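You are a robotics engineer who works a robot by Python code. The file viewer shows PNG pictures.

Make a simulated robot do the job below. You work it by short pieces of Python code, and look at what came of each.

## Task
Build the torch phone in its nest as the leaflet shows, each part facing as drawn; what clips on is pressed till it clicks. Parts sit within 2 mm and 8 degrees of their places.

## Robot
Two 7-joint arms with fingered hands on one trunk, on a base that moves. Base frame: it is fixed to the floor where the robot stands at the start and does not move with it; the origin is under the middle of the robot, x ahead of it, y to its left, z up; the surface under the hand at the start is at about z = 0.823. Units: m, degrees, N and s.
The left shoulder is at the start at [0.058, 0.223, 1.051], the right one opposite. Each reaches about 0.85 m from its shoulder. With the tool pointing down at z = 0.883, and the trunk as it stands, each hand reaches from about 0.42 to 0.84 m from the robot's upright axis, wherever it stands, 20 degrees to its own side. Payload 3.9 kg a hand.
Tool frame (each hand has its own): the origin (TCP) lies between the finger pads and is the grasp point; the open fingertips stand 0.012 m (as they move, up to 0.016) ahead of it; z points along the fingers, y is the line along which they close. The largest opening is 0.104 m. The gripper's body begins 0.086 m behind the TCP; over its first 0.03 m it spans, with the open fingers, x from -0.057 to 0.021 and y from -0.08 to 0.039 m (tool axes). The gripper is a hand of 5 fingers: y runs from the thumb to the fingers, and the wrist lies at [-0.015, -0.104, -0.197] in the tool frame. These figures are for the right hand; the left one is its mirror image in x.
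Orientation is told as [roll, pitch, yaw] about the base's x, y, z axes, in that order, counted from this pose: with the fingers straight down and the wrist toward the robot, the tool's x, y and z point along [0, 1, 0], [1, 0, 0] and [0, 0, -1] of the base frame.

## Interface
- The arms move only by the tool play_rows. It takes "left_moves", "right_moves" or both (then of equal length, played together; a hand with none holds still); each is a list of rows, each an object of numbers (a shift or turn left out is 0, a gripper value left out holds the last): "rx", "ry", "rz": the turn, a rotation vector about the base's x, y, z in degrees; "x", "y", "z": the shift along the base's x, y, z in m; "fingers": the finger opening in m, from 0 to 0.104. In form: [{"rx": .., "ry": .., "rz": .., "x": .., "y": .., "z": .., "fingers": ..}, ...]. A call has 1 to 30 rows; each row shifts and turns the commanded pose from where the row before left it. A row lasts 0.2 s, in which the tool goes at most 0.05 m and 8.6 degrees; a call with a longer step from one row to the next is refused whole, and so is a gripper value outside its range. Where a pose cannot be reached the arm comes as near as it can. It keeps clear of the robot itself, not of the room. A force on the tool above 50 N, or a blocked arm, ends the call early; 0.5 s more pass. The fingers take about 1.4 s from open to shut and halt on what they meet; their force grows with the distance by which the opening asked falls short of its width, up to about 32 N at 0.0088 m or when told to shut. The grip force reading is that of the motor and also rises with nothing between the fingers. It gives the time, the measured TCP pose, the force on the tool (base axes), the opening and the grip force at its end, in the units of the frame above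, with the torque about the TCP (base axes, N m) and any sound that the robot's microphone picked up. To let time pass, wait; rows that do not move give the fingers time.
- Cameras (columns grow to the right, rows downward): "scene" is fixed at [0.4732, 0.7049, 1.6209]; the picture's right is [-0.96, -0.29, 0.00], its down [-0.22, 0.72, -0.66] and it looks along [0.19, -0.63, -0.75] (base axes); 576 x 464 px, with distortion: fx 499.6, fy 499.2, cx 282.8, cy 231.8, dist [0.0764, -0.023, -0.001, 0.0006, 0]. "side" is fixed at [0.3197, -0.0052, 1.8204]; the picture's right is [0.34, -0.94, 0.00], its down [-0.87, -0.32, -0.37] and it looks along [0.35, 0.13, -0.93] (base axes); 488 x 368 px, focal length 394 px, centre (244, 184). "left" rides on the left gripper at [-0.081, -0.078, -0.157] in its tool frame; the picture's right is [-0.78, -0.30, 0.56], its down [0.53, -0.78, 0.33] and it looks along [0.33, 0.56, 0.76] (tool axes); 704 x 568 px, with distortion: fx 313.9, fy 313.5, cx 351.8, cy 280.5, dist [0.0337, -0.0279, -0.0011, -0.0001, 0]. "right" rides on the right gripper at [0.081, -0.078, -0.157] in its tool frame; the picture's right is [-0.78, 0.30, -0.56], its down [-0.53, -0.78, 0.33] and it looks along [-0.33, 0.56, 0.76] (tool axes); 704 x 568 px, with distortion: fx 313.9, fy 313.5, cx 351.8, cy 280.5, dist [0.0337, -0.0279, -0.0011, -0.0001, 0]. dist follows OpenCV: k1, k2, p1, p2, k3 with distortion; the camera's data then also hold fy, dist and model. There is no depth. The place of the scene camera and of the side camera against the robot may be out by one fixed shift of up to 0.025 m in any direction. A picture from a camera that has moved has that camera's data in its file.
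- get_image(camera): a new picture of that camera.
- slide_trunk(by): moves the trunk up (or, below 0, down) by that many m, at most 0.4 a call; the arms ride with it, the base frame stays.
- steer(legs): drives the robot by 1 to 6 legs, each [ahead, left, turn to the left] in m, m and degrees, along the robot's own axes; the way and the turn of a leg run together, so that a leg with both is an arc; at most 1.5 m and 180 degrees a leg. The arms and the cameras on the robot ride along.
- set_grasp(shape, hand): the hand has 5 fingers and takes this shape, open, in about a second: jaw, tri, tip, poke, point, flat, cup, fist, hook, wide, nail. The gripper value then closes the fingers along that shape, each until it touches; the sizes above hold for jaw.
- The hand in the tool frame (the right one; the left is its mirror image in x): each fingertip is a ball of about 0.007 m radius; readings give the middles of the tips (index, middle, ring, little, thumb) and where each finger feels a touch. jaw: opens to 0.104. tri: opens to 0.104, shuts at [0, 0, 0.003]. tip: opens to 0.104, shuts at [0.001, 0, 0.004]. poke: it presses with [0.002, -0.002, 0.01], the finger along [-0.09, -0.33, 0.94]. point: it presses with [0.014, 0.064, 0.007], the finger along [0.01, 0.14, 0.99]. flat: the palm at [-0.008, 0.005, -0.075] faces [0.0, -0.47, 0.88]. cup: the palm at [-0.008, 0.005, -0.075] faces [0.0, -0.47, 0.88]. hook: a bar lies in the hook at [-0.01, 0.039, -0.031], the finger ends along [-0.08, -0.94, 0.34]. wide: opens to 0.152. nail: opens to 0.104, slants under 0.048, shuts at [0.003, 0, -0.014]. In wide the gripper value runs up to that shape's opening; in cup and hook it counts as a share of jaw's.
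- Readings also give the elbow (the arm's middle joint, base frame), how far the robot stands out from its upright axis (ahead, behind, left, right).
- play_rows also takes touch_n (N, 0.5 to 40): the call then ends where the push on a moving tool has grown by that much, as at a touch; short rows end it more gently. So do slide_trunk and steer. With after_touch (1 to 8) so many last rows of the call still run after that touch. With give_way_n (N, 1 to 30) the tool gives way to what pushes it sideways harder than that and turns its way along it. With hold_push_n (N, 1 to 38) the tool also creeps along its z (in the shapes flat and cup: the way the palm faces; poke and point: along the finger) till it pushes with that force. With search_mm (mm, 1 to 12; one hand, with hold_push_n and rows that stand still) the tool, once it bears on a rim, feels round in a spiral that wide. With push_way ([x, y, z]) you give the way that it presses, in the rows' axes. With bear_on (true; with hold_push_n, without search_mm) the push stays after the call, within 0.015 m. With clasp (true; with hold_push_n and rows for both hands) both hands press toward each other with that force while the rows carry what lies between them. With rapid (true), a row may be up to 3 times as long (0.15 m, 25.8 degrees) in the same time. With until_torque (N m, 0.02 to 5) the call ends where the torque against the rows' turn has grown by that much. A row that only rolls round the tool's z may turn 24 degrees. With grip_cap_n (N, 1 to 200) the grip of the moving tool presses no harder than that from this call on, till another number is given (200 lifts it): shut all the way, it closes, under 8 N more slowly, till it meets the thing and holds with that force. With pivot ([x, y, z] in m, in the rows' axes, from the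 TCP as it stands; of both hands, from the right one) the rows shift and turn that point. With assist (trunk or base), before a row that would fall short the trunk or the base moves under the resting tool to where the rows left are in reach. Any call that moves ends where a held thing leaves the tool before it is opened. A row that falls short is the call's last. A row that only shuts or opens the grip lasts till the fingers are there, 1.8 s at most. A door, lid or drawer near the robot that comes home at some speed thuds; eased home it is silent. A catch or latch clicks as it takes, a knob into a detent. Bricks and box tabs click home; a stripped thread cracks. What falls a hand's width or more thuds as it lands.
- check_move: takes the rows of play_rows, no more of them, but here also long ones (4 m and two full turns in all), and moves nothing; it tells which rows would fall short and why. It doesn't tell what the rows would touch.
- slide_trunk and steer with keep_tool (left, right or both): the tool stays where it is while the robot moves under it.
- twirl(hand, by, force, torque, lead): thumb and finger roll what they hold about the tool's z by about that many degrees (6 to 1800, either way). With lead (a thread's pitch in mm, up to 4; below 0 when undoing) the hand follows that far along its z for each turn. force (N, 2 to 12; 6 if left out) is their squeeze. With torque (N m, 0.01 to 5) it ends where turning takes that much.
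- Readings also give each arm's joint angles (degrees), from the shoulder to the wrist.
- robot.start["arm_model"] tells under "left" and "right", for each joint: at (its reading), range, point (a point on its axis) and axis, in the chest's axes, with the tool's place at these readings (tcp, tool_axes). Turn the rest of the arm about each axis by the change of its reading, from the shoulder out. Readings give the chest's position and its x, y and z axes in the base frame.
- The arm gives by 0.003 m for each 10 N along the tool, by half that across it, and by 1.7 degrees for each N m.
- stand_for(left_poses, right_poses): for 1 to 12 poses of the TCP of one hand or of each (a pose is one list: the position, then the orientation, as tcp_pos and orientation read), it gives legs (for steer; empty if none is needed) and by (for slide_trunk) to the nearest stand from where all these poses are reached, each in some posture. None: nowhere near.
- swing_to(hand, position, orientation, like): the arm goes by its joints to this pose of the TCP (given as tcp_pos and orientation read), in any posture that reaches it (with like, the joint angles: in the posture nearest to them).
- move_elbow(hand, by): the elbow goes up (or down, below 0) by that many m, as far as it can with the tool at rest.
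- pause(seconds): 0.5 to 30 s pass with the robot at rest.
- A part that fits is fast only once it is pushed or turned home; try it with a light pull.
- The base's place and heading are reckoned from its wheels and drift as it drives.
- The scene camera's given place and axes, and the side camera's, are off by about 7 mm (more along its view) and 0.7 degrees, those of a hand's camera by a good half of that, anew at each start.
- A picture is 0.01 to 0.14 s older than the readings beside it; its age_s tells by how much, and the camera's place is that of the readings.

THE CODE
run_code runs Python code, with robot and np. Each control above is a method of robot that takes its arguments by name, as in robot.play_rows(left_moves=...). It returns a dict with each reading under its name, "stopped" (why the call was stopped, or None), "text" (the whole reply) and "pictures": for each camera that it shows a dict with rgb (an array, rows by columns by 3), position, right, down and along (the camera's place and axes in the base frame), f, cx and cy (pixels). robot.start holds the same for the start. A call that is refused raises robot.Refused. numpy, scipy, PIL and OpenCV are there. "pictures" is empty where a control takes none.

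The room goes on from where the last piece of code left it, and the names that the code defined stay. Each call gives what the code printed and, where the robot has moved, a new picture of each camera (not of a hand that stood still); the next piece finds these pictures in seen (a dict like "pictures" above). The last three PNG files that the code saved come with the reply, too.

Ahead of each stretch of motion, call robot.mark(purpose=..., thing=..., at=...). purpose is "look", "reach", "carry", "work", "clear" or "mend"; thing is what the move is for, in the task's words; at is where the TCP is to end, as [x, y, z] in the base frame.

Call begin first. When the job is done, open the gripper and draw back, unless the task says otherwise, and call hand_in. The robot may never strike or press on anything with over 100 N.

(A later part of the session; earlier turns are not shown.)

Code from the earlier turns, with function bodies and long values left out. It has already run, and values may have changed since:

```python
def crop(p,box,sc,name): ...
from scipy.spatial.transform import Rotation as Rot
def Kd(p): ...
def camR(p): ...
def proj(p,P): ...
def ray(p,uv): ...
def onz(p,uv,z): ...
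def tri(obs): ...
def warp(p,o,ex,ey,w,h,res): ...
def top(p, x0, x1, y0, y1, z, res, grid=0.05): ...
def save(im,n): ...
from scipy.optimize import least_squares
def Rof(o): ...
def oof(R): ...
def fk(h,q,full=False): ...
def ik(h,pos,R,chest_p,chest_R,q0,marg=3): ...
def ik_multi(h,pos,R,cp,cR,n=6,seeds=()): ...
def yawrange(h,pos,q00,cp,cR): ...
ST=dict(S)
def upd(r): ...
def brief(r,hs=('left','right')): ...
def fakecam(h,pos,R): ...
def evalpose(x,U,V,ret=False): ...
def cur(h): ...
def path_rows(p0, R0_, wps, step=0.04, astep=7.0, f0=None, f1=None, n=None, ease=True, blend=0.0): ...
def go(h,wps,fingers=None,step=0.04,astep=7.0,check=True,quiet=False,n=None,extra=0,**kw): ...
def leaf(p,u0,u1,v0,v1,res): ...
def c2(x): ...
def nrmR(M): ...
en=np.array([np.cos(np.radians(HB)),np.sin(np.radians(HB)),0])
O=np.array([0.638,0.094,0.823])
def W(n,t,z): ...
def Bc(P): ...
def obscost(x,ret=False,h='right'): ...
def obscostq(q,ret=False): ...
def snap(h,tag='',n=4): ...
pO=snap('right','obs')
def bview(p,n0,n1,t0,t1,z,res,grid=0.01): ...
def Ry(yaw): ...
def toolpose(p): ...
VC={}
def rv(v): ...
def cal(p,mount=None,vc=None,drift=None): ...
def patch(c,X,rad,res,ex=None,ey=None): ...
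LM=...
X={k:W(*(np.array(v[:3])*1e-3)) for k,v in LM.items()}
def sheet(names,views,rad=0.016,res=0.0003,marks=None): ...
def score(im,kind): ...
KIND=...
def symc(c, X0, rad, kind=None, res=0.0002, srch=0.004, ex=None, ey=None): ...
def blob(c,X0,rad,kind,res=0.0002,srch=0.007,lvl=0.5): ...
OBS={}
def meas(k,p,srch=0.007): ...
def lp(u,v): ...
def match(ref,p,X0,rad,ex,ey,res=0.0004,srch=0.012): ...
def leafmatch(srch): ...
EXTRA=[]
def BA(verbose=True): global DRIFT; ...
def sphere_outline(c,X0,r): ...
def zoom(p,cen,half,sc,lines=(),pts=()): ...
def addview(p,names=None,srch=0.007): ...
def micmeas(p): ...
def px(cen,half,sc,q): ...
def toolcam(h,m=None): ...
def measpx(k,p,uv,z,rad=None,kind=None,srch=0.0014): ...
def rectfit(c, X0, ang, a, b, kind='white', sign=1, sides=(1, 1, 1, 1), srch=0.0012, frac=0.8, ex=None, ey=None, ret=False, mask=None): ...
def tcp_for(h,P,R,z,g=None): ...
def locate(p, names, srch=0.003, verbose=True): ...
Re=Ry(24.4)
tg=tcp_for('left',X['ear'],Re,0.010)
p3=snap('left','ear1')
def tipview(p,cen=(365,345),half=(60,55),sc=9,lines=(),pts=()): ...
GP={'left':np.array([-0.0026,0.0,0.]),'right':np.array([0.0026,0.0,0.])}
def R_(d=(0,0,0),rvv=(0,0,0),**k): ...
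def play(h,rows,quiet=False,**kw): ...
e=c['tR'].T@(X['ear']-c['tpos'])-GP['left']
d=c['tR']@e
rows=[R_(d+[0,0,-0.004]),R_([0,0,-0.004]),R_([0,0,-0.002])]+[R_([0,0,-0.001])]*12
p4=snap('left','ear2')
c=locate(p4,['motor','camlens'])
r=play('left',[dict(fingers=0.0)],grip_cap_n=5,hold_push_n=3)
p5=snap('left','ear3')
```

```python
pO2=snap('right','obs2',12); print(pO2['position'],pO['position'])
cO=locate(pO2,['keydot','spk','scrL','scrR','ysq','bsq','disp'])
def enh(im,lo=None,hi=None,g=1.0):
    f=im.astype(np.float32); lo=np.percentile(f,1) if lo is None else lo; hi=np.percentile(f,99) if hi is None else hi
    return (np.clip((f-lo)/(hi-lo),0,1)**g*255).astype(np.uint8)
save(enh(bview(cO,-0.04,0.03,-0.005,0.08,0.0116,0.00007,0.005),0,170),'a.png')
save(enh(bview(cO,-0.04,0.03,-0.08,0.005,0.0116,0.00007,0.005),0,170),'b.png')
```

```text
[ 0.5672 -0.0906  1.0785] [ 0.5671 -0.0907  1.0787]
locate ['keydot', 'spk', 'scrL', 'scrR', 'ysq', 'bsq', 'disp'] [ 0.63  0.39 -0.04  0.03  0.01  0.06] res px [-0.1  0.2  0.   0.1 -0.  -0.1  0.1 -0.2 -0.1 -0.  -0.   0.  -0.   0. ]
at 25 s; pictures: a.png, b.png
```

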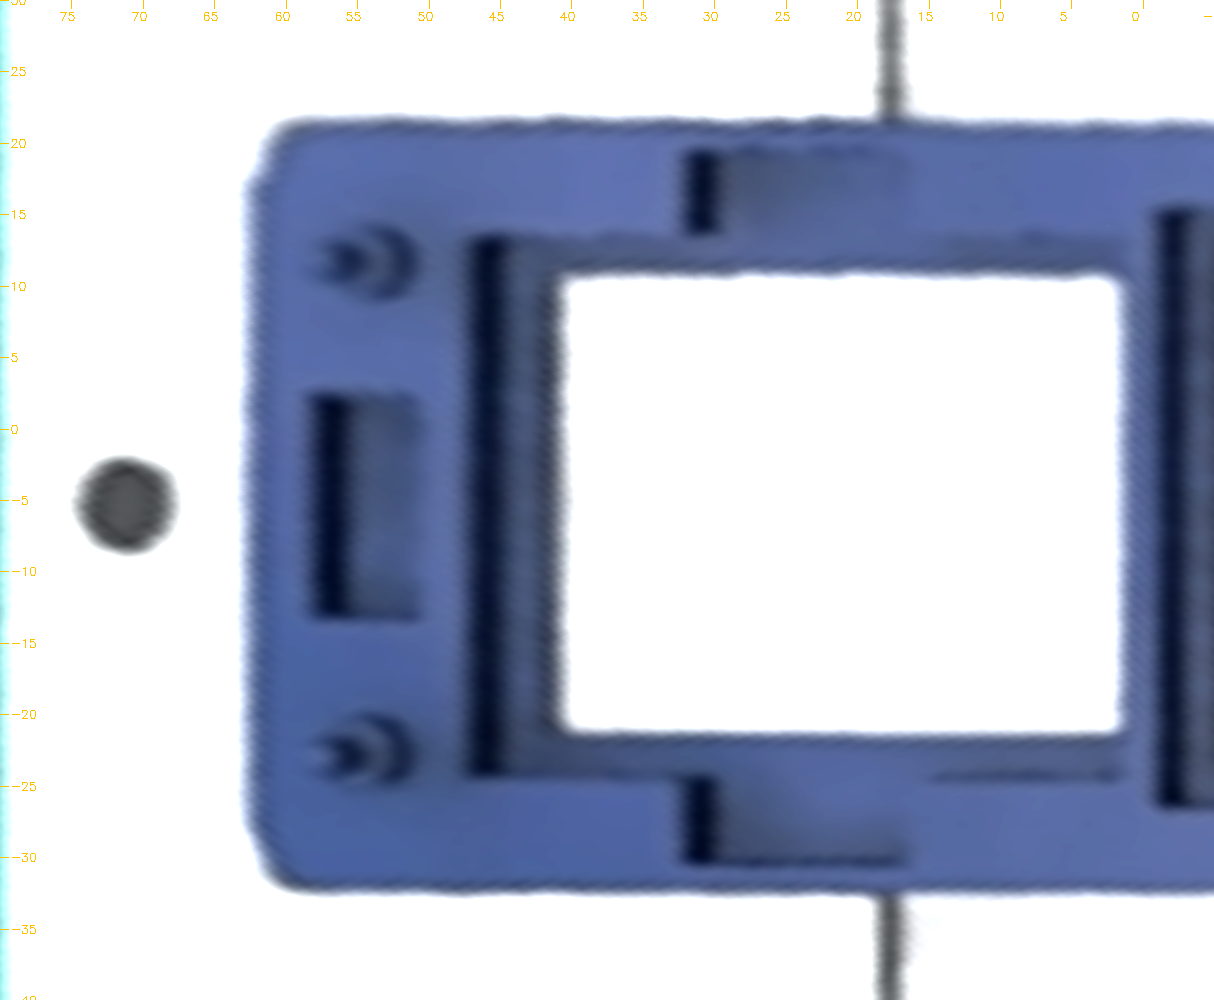

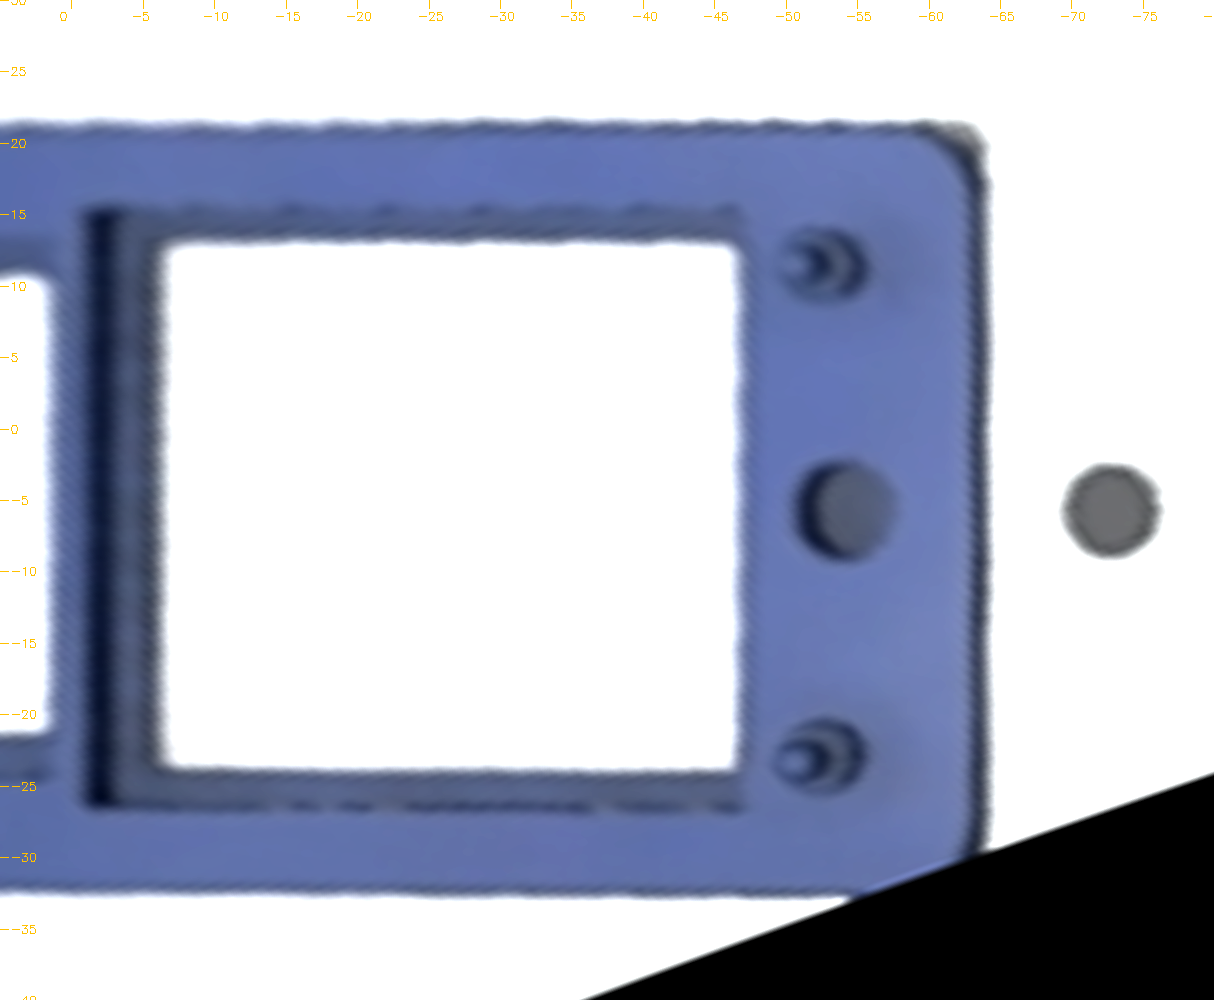

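```python
ZS=0.0123
def carry_rows(h,lift,wps,step=0.035,astep=7.5,liftstep=0.008,fingers=None):
    p,R=cur(h); k=int(np.ceil(lift/liftstep-1e-6)) if lift>0 else 0
    rows=[R_([0,0,lift/k]) for _ in range(k)]
    return rows+path_rows(p+[0,0,lift],R,wps,step,astep,f1=fingers)
def run(h,rows,**kw):
    c=robot.check_move(**{h+'_moves':rows[:30]})
    if 'every row is in reach' not in c['text']: print(c['text']); return None
    assert len(rows)<=30,len(rows)
    return play(h,rows,**kw)
PE=W(-0.0053,0.0536,ZS); Rn=Ry(-90); g=np.array([-0.0022,-0.002,0])
tg=tcp_for('left',PE,Rn,0.012,g); p,R=cur('left')
robot.mark(purpose='carry',thing='the earpiece, to its pocket in the shell',at=tcp_for('left',PE,Rn,0.0055,g).round(3).tolist())
rows=carry_rows('left',0.024,[(p+(tg-p)*0.12+[0,0,0.034],Ry(10)),(tg+(p-tg)*0.08+[0,0,0.018],Ry(-82)),(tg,Rn)])
print(len(rows)); r=run('left',rows)
p6=snap('left','ear4'); q6=snap('right','ear4'); save(tipview(p6,half=(70,60),sc=8),'a.png')
save(zoom(q6,proj(cO,PE+[0,0,0.008]),(50,45),10),'b.png')
```

```text
20
t=28.9 stopped=stopped in row 16 (left hand): the held thing left the tool; the commanded pose is now the measured one
 left p=[0.6751, 0.2407, 0.8528] o=[-0.1, -0.2, -73.2] F=[-0.4, 0.1, 0.9] T=[-0.02, -0.01, 0.02] gap=0.0001 gf=5.2 q=[105.2, 53.3, -98.4, 108.9, 89.0, -48.3, 5.1]
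 left joints allow a turn about the tool's z of: [170.0, -160.0] | stopped in row 16 (left hand): the held thing left the tool; the commanded pose is now the measured one
 bench [-21.9 149.7  29.8] tips [[-3.7, 2.9, -14.9], [-2.1, -7.7, -16.3]]
at 29 s; pictures: scene, left, side, a.png, b.png
```

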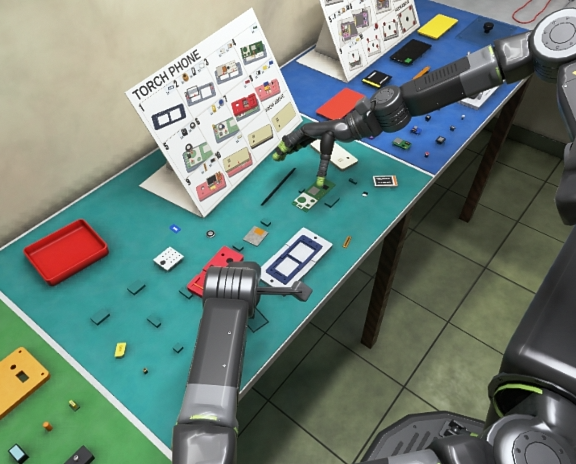

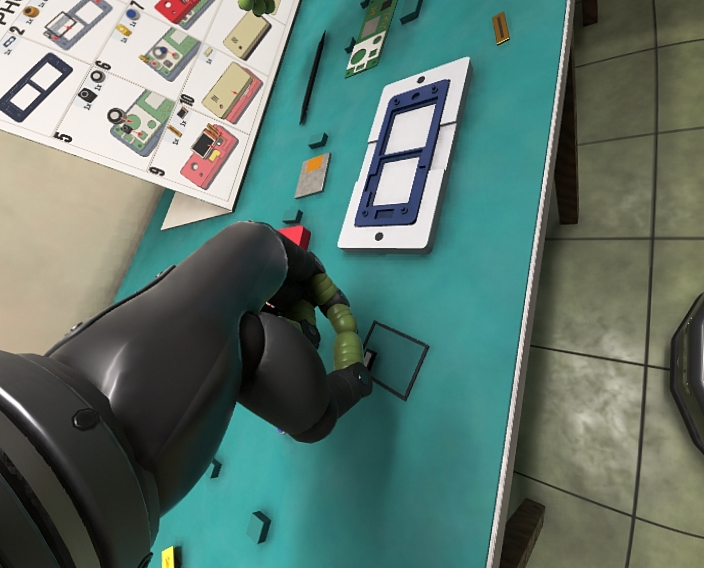

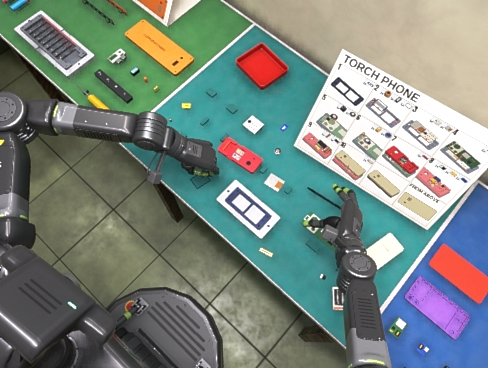

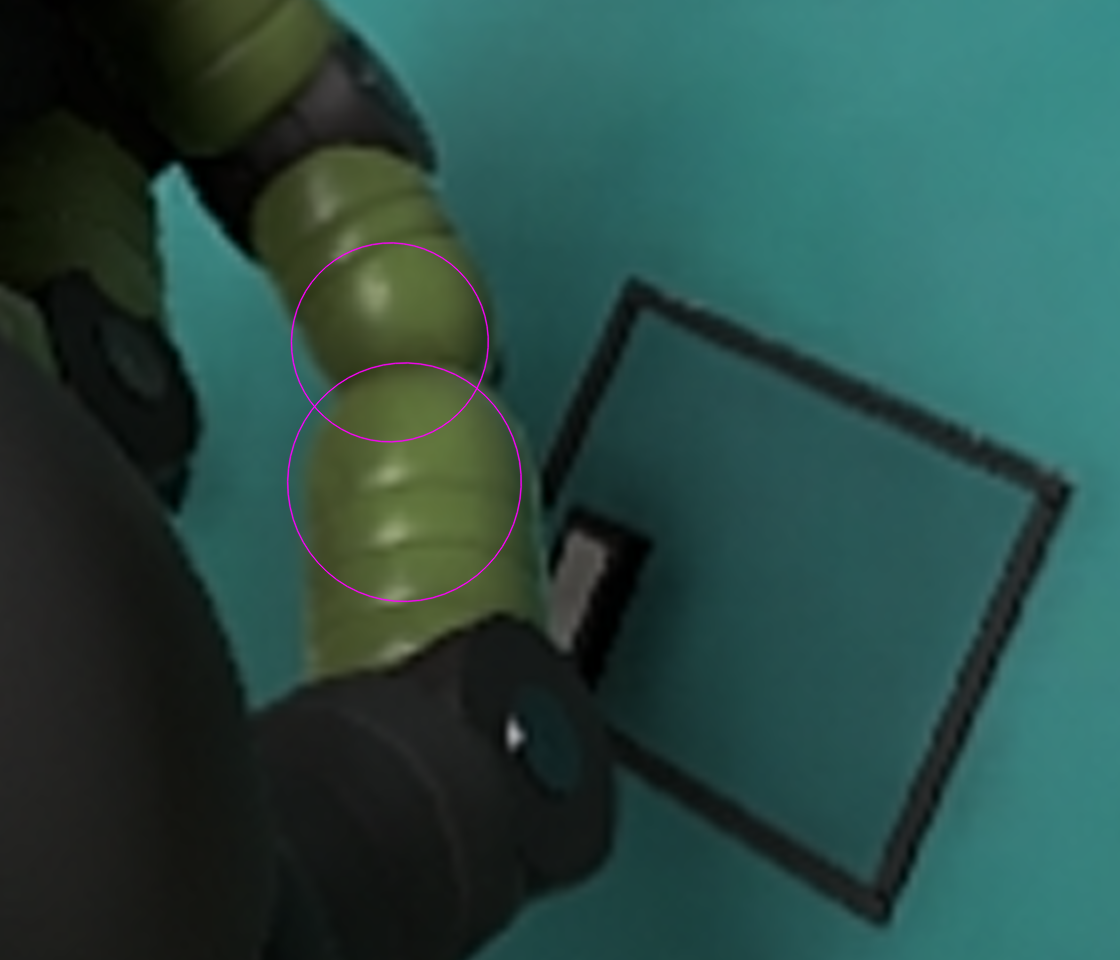

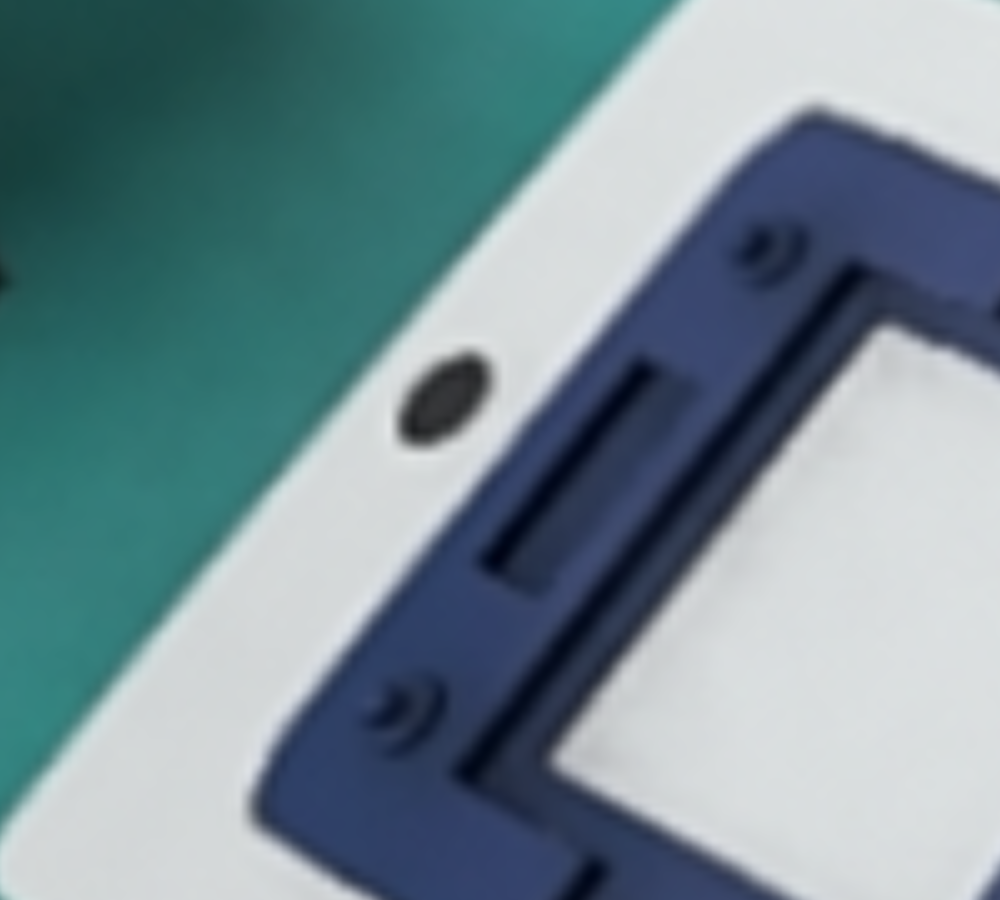

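```python
def tipsnow(h):
    c=robot.check_move(**{h+'_moves':[dict(x=0.0)]}); T=np.array([v for k,v in c.items() if 'fingertips' in k][0]); p,R=cur(h); return (T-p)@R
print(tipsnow('left')*1000)
print(measpx('scrL',p6,(379,236.5),0.0115),measpx('scrR',p6,(420.5,78.5),0.0115))
X['scrL']=W(-0.0053,0.0713,0.0116); X['scrR']=W(-0.0057,-0.0727,0.0114)
c=locate(p6,['scrL','scrR','disp'])
# table height from the nail's touch: earpiece top is 3 mm over it
EXTRA[1:]=[lambda m,P:[(Bc(P['ear'])[2]-0.0033)/0.0005]]
for k in ('camlens','mic'): pass
BA(2)
c=cal(p6); save(enh(bview(c,-0.07,0.02,0.115,0.2,0.003,0.00009,0.005),0,170),'a.png')
```

```text
[[ -3.3936   3.942  -14.1804]
 [  8.9966  -2.5943 -56.2252]
 [ 25.3673  -4.9356 -63.262 ]
 [ 37.0452  -5.568  -68.2846]
 [ -1.8417  -8.1204 -15.2252]]
(array([-5.5 , 71.29, 11.5 ]), np.float64(0.06)) (array([ -5.57, -72.36,  11.5 ]), np.float64(0.05))
locate ['scrL', 'scrR', 'disp'] [ 0.03  0.12  0.25 -0.   -0.   -0.04] res px [-0.2 -0.   0.2 -0.1 -0.1  0.1]
cost 34.2 n 214
L [ 0.77  0.31 -0.28  0.39  0.19  0.15] +- [0.43 0.33 0.44 0.07 0.07 0.07]
R [ 6.34  1.69  4.16  0.21  0.46 -0.07] +- [0.54 0.33 0.43 0.07 0.06 0.05]
drift [-1.4498 -1.5972 -0.1758]
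0 stand 26 rms 0.06 vc [-0.18 -0.09  0.45 -0.04 -0.06 -0.05]
2 leafL 17 rms 0.03 vc [-0.1   0.24  0.28 -0.   -0.02  0.04]
3 leafR 10 rms 0.03 vc [-0.34 -0.23 -0.37 -0.03  0.03  0.01]
4 obs 23 rms 0.05 vc [ 0.59  0.1  -0.27 -0.06  0.04 -0.  ]
5 stand2 9 rms 0.06 vc [-0.17  0.19 -0.07  0.03  0.03  0.  ]
6 premic 7 rms 0.07 vc [-0.55 -0.51 -0.06 -0.05  0.01 -0.01]
7 start 10 rms 0.09 vc [-0.01  0.02  0.09 -0.02 -0.04  0.03]
8 start 27 rms 0.06 vc [ 0.   -0.02  0.04  0.05  0.01 -0.04]
9 mic2 7 rms 0.06 vc [ 0.44 -0.19 -0.6   0.08 -0.02 -0.01]
10 ear1 2 rms 0.06 vc [ 0.15  0.56 -0.08  0.01  0.01  0.02]
11 ear2 2 rms 0.15 vc [-0.17 -0.23  0.46 -0.05 -0.02 -0.02]
13 obs2 7 rms 0.07 vc [ 0.39  0.14 -0.03  0.01 -0.01  0.03]
14 ear4 3 rms 0.08 vc [-0.07  0.01  0.11 -0.01 -0.   -0.02]
motor [ 35.5 218.8  10.1] [0.4 0.3 0.5]
camlens [-34.4 283.9  12. ] [0.3 0.3 0.6]
ear [-55.3 330.2   3.4] [0.3 0.3 0.4]
keydot [195.3 173.6  11.6] [0.5 0.3 0.5]
spk [181.3  53.    3.9] [0.5 0.3 0.5]
scrL [-5.  70.9 10.9] [0.3 0.3 0.5]
scrR [ -5.3 -73.1  11. ] [0.4 0.4 0.5]
ysq [106.2 135.    5.1] [0.4 0.3 0.4]
bsq [ 89.1 133.    5.1] [0.4 0.3 0.4]
disp [103.7 -16.7   3.1] [0.4 0.3 0.5]
mic [ 46.4 349.3   9.6] [1.2 0.6 2.2]
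at 29 s; pictures: scene, side, a.png
```

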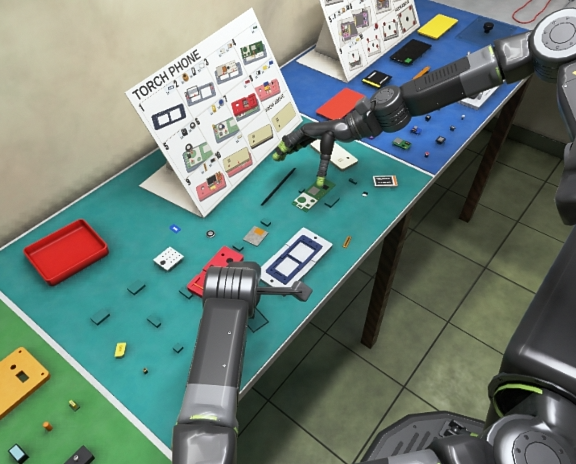

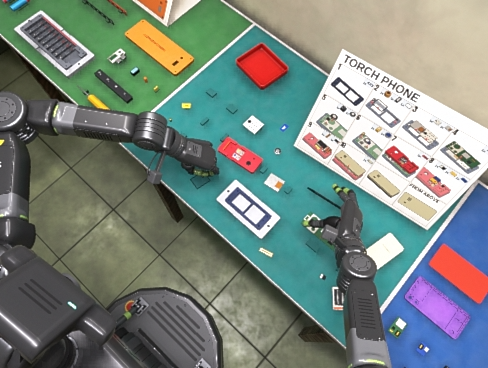

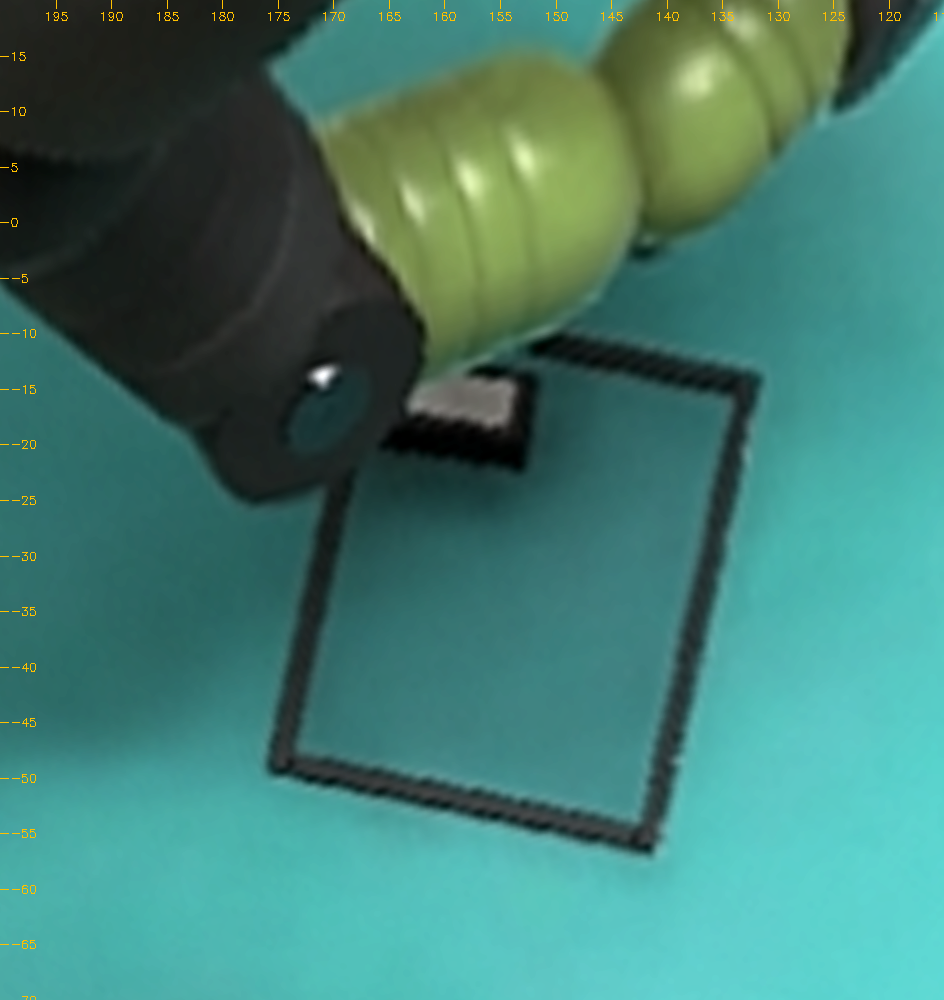

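```python
for o_ in [o_ for o_ in OBS if o_[0]=='ear']: pass
KIND.pop('ear')
PEAR=W(-0.0160,0.1588,0.0043); Re=Ry(-9); GP['left']=np.array([-0.0027,-0.0003,0]); tg=tcp_for('left',PEAR,Re,0.003)
robot.mark(purpose='mend',thing='the dropped earpiece',at=tcp_for('left',PEAR,Re,-0.006).round(3).tolist())
r=run('left',carry_rows('left',0,[(tg+[0,0,0.008],Ry(-12)),(tg,Re)],step=0.01,fingers=0.011))
p7=snap('left','ear5'); c=locate(p7,['scrL','scrR','disp','spk','keydot','ysq','bsq','motor'])
print(rectfit(c,PEAR,81,0.0055,0.002))
save(tipview(p7),'a.png'); save(enh(bview(c,-0.04,0.01,0.135,0.185,0.0043,0.00005,0.005),0,170),'b.png')
```

```text
t=31.2 stopped=None
 left p=[0.6856, 0.2497, 0.8253] o=[0.0, 0.6, -31.5] F=[0.8, -0.1, -0.2] T=[0.01, 0.03, -0.02] gap=0.0112 gf=0.0 q=[103.9, 49.5, -101.0, 117.3, 55.2, -64.8, 68.0]
 left joints allow a turn about the tool's z of: [210.0, -120.0]
 bench [-15.6 162.1   2.3] tips [[-2.3, 12.7, -13.6], [-1.0, -13.9, -15.1]]
locate ['scrL', 'disp', 'spk', 'keydot', 'ysq', 'bsq'] [-0.03 -0.07  0.02  0.06 -0.03  0.  ] res px [ 0.1  0.  -0.1  0.   0.1  0.2 -0.1 -0.1 -0.2 -0.1  0.  -0.1]
{'C': array([0.6841, 0.2477, 0.8273]), 'b': array([-16.24, 159.6 ,   4.3 ]), 'ang': 80.64, 'size': array([10.84,  4.16]), 'n': [1, 6, 5, 14], 'rms': 0.06}
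at 31 s; pictures: scene, left, side, a.png, b.png
```

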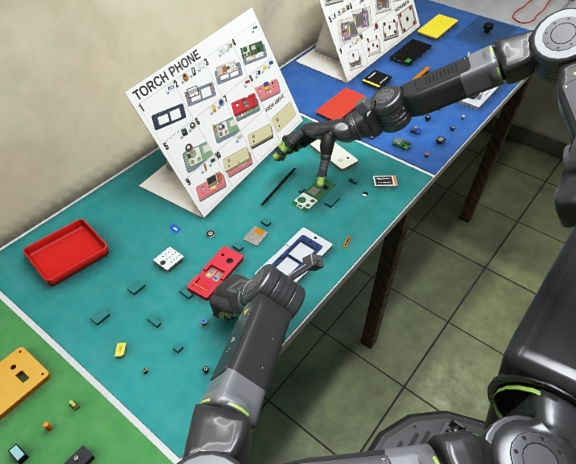

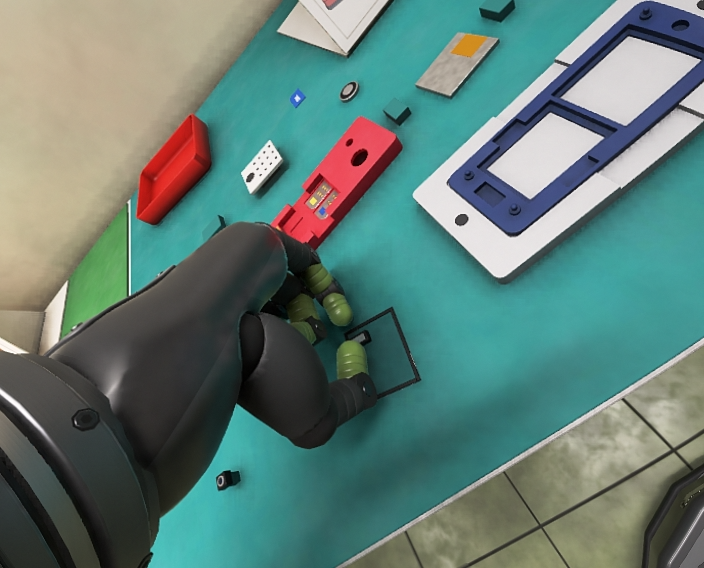

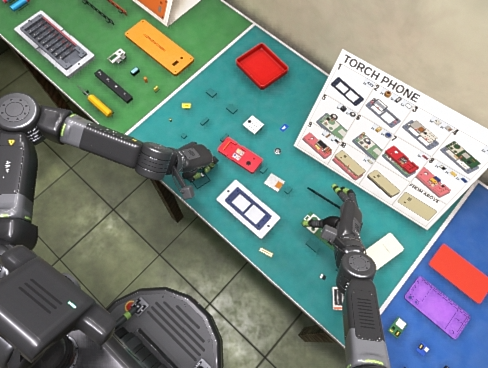

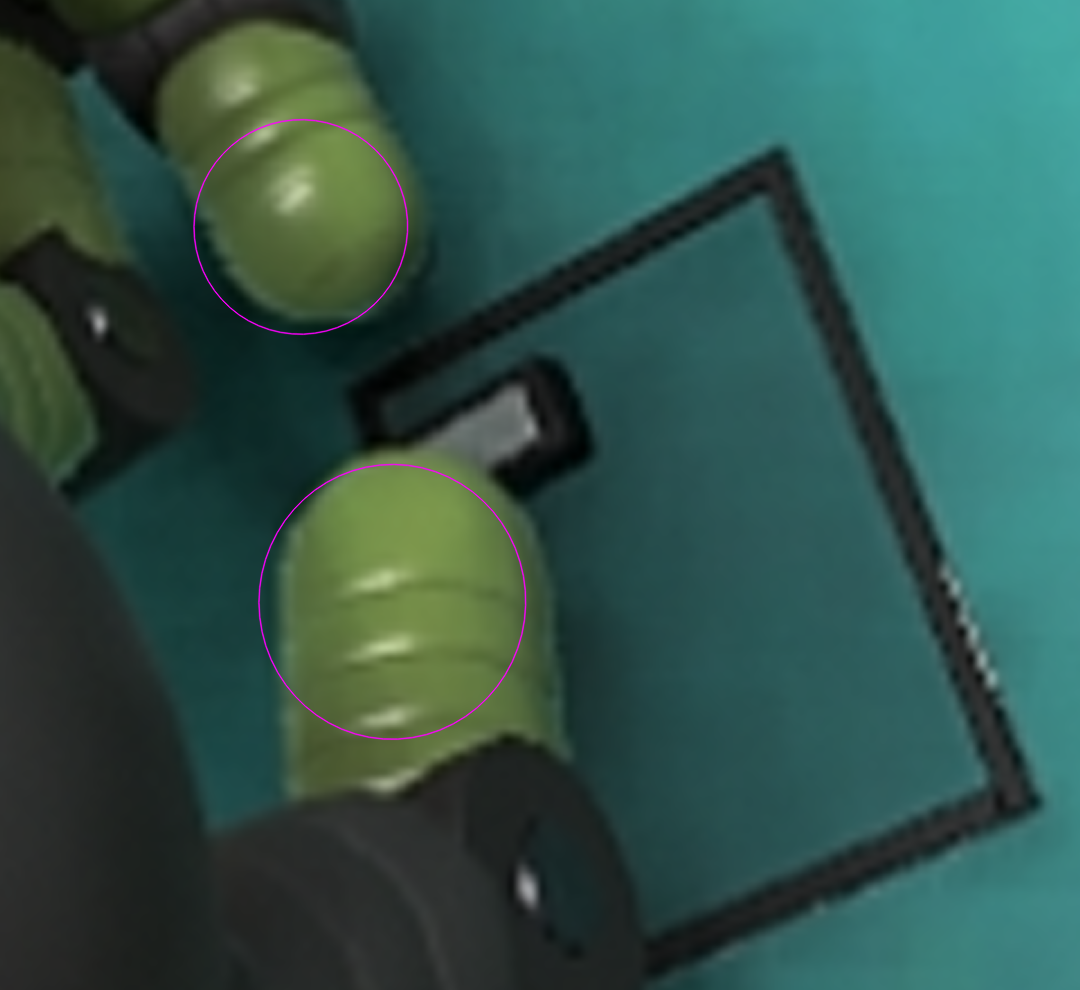

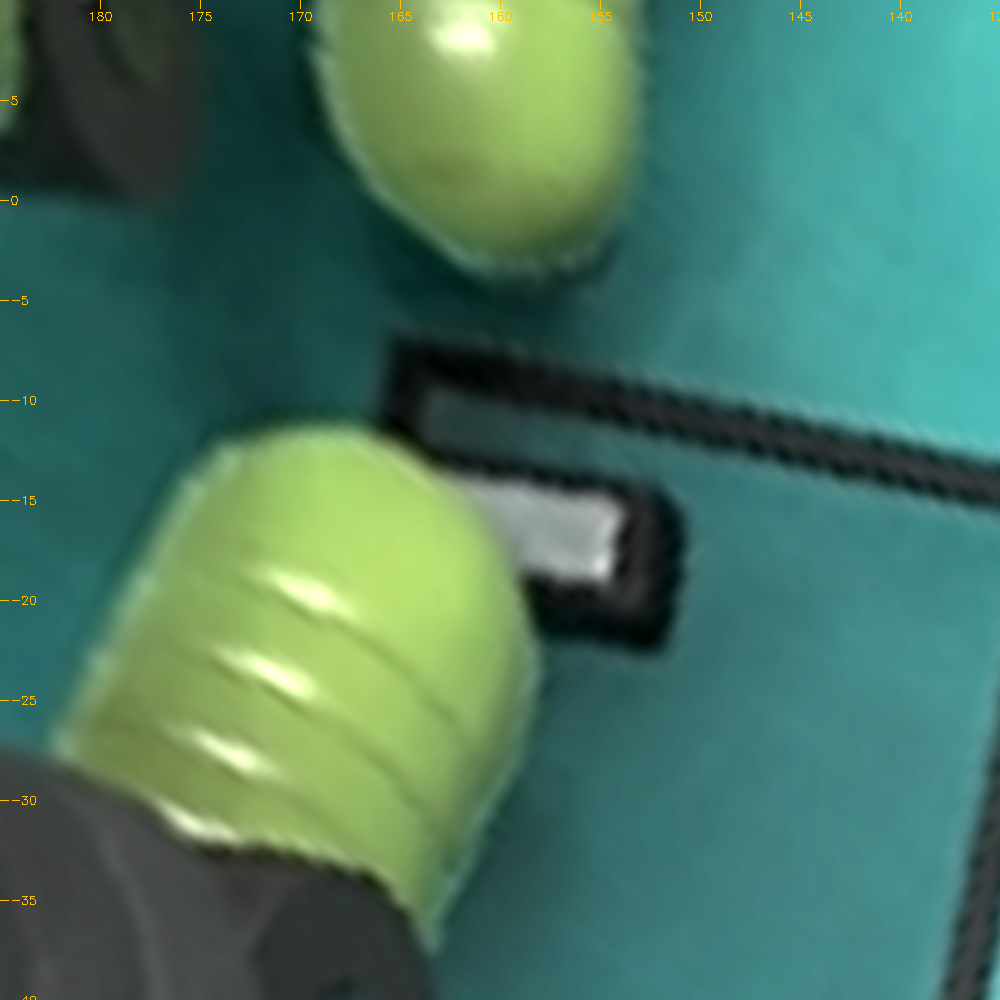

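```python
PEAR=rectfit(c,PEAR,81,0.0055,0.002)['C']
BA(1); c=cal(p7); cO=cal(pO2)
ims=[]
for cc in (c,cO,cal(p6)):
    ims.append(enh(bview(cc,-0.036,0.026,-0.068,0.076,0.0115,0.00012,0.01),0,170))
save(np.vstack(ims[:2]),'a.png'); save(ims[2],'b.png')
```

```text
cost 35.1 n 226
L [ 0.66  0.31 -0.3   0.38  0.17  0.16] +- [0.39 0.31 0.43 0.07 0.06 0.06]
R [ 6.41  1.7   4.16  0.2   0.47 -0.07] +- [0.52 0.33 0.43 0.07 0.06 0.05]
drift [-1.4287 -1.6316 -0.1729]
at 31 s; pictures: a.png, b.png
```

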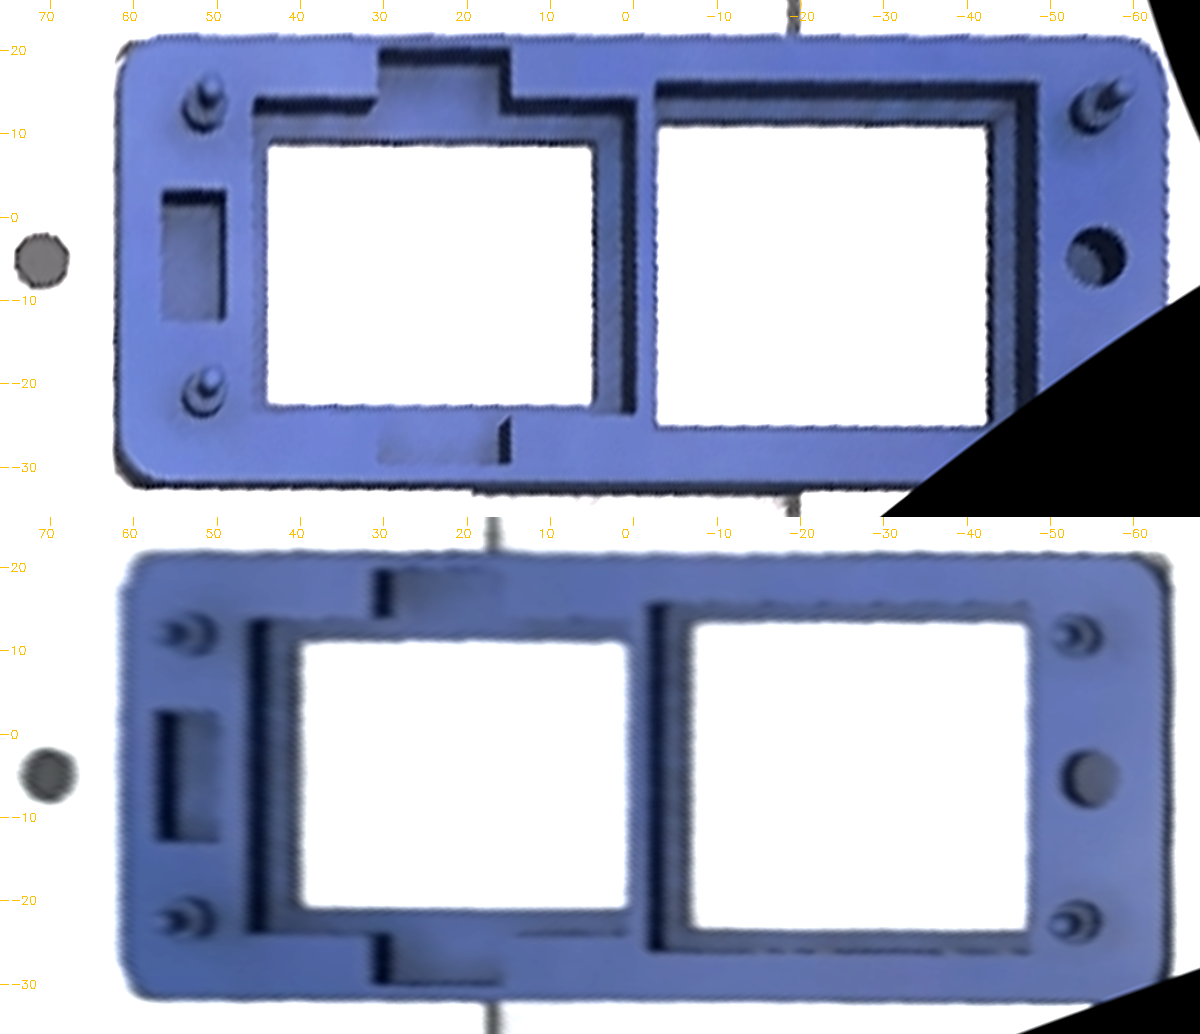

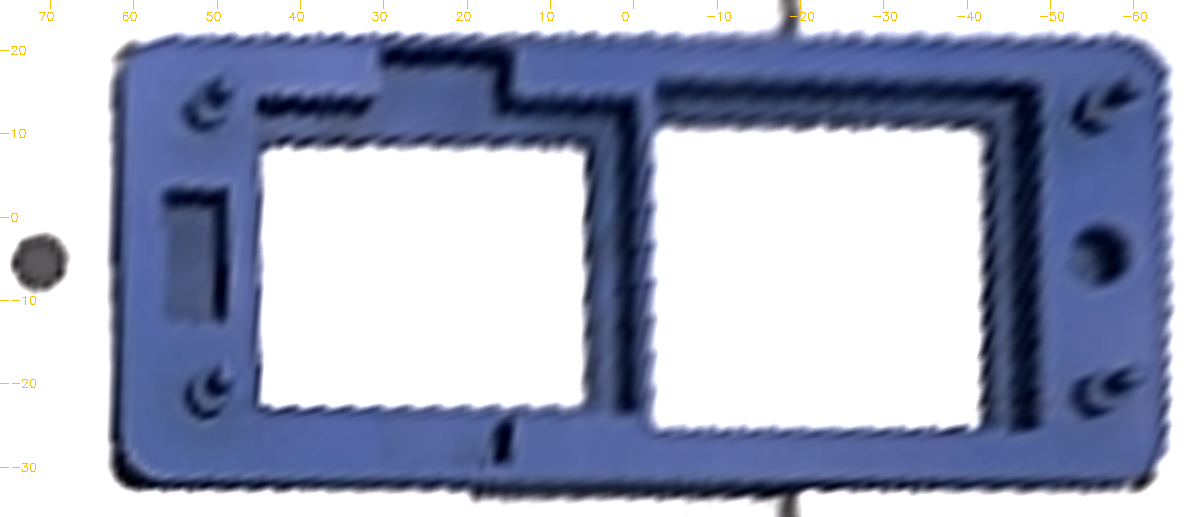

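```python
ZS=0.0121; PC=np.array([-0.0051,-0.0012])
def PH(n,t,z): return W(PC[0]+n*1e-3+t*1e-3*0.0023,PC[1]+t*1e-3,z*1e-3)
def corr(c,P,g):
    e=c['tR'].T@(P-c['tpos']); d=P-(c['tpos']+c['tR']@np.array([g[0],g[1],-0.009])); d[2]=0; return d,e
def rcorr(c,R): return np.degrees(Rot.from_matrix(R@c['tR'].T).as_rotvec())
d,e=corr(c,PEAR,[-0.0025,-0.0003]); rr=rcorr(c,Ry(-9.4)); print(d*1000,e*1000,rr,Bc(c['tpos'])*1000)
rows=[R_(d+[0,0,-0.003],rr),R_([0,0,-0.002])]+[R_([0,0,-0.0008])]*10
r=play('left',rows,touch_n=2)
r=play('left',[dict(fingers=0.0)],grip_cap_n=2,hold_push_n=3)
p8=snap('left','ear6'); c=locate(p8,['scrL','scrR','disp','spk','keydot','ysq','bsq','motor']); print(Bc(c['tpos'])*1000, tipsnow('left')[[0,4]]*1000)
save(tipview(p8,half=(40,36),sc=14),'a.png')
```

```text
[-0.5848  0.7378  0.    ] [-2.1796 -1.1146 -1.402 ] [-0.2982 -0.4304 -0.4331] [-14.8103 161.5775   2.8889]
t=33.6 stopped=stopped in row 10 (left hand): the force on the tool changed by as much as was asked; the commanded pose now lies on the row's line, as far along as the tool got
 left p=[0.6844, 0.2491, 0.8173] o=[0.1, -0.1, -31.4] F=[0.1, 0.5, 0.4] T=[-0.02, -0.04, 0.02] gap=0.0122 gf=0.0 q=[102.6, 49.8, -101.2, 117.9, 52.8, -64.3, 69.1]
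 left_touch: [[-0.0069, 0.0101, -0.0067], -, -, -, -] | left joints allow a turn about the tool's z of: [210.0, -120.0] | stopped in row 10 (left hand): the force on the tool changed by as much as was asked; the commanded pose now lies on the row's line, as far along as the tool got
 bench [-16.5 161.1  -5.7] tips [[-2.9, 13.2, -14.0], [-1.0, -13.9, -15.1]]
t=35.1 stopped=None
 left p=[0.6848, 0.2487, 0.8173] o=[0.1, -0.2, -31.4] F=[0.7, -1.0, 3.8] T=[-0.03, -0.03, 0.02] gap=0.0039 gf=1.8 q=[102.5, 49.8, -101.2, 117.9, 52.7, -64.2, 69.1]
 left_touch: [[-0.0041, 0.0053, -0.0076], -, -, -, [-0.0027, -0.005, -0.0113]] | left joints allow a turn about the tool's z of: [210.0, -120.0]
 bench [-16.  160.8  -5.7] tips [[-3.6, 6.4, -13.7], [-2.2, -11.7, -15.0]]
locate ['scrL', 'disp', 'spk', 'keydot', 'ysq', 'bsq'] [-0.44  0.01 -0.05 -0.02 -0.02 -0.03] res px [ 0.1  0.1 -0.  -0.1  0.1  0.  -0.  -0.  -0.   0.   0.  -0. ]
[-15.8466 161.5053  -5.156 ] [[ -2.6566   6.5955 -11.6817]
 [ -0.5598 -11.0817 -12.7398]]
at 35 s; pictures: scene, left, side, a.png
```

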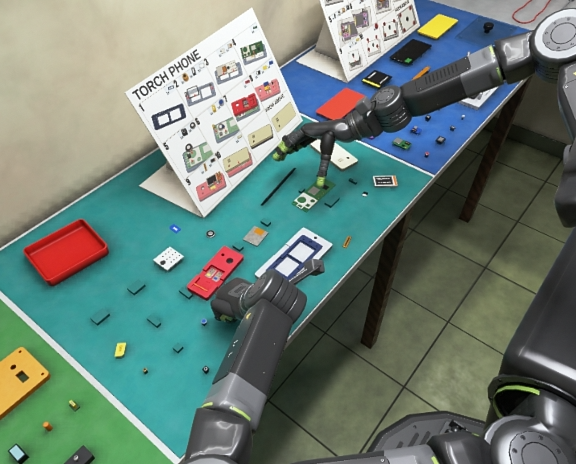

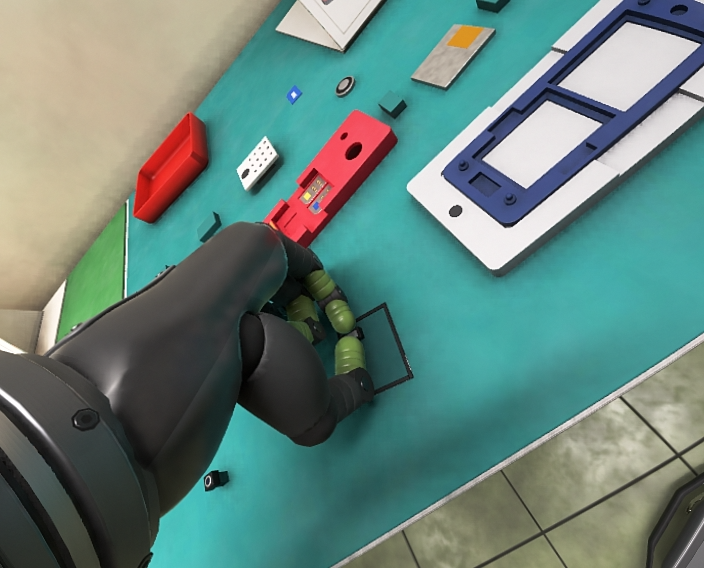

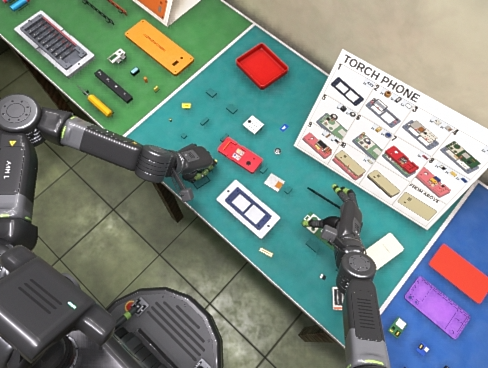

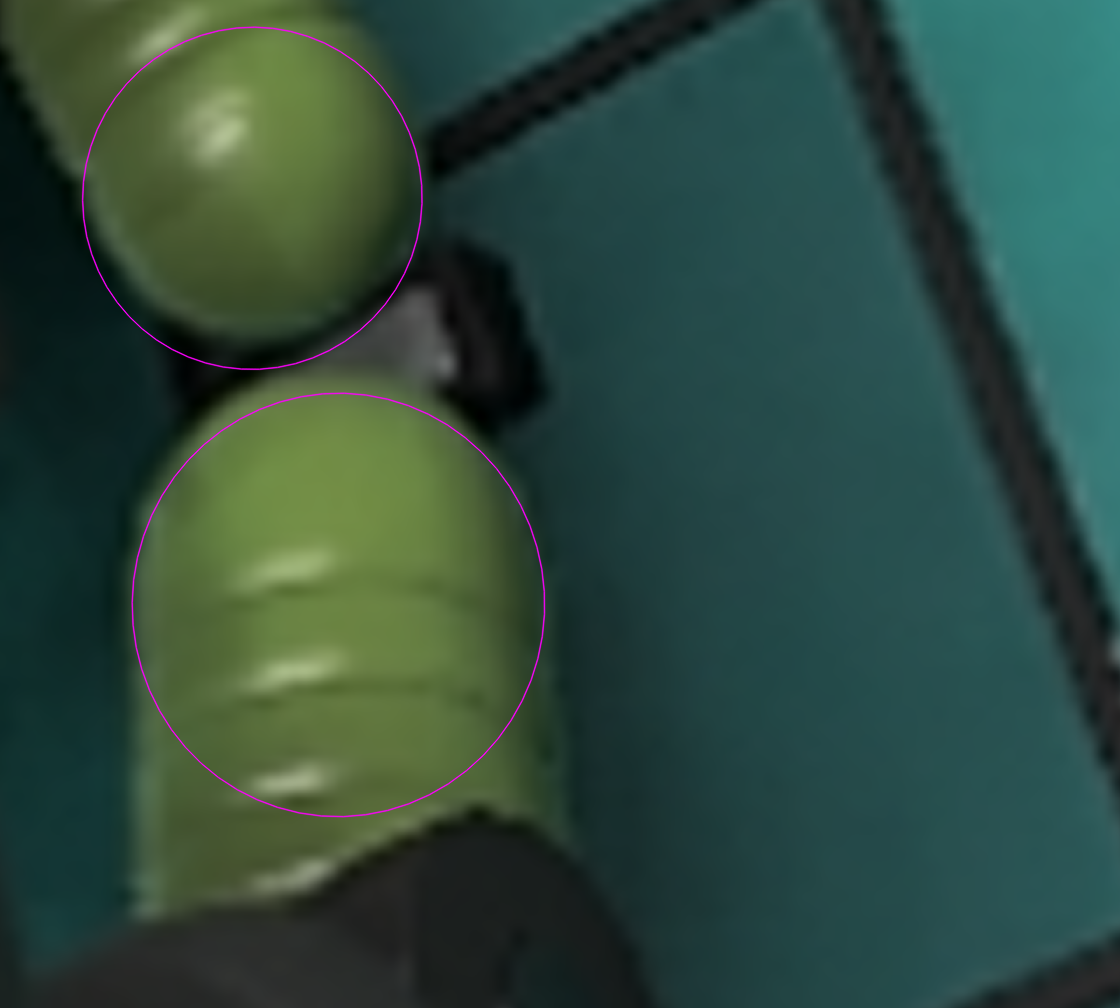

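```python
def cmdpos(h):
    acc=[]
    for s in (0,0.00025,0.0005,0.00075):
        c=robot.check_move(**{h+'_moves':[dict(x=s,y=s,z=s)]}); acc.append(np.array([v for k,v in c.items() if 'fingertips' in k][0])-s)
    T=np.mean(acc,0); R=cur(h)[1]; D=T-np.array(ST[h+'_fingertips'])@R.T
    return D.mean(0),D.std(0)
print(cmdpos('left'),c['tpos'])
c=cal(p8)
def tool_on(c,uv,zt):
    tc=toolcam(c['cam']); return onz(tc,uv,zt)
zt=(c['tR'].T@(W(-0.016,0.16,0.0043)-c['tpos']))[2]; print('top z in tool',zt)
a=tool_on(c,px((365,345),(40,36),14,(428,288)),zt); b=tool_on(c,px((365,345),(40,36),14,(460,374)),zt); print(a*1000,b*1000)
f=rectfit(c,PEAR+W(-0.001,0,0)-O,80.6,0.0055,0.002,sides=(0,(0.45,0.85),1,0),srch=0.0015); print(f,c['tR'].T@(f['C']-c['tpos'])*1000)
```

```text
(array([0.6856, 0.2497, 0.8153]), array([0.0004, 0.0003, 0.0003])) [0.6852 0.2493 0.8178]
top z in tool -0.009457682612764903
[-7.7159  0.7472 -9.4577] [-7.7671 -3.3306 -9.4577]
{'C': array([0.6831, 0.2479, 0.8273]), 'b': array([-17.25, 159.48,   4.3 ]), 'ang': 85.15, 'size': array([11.,  4.]), 'n': [0, 0, 5, 0], 'rms': 0.1} [-2.2022 -1.0313 -9.4632]
at 35 s; pictures: scene, side
```

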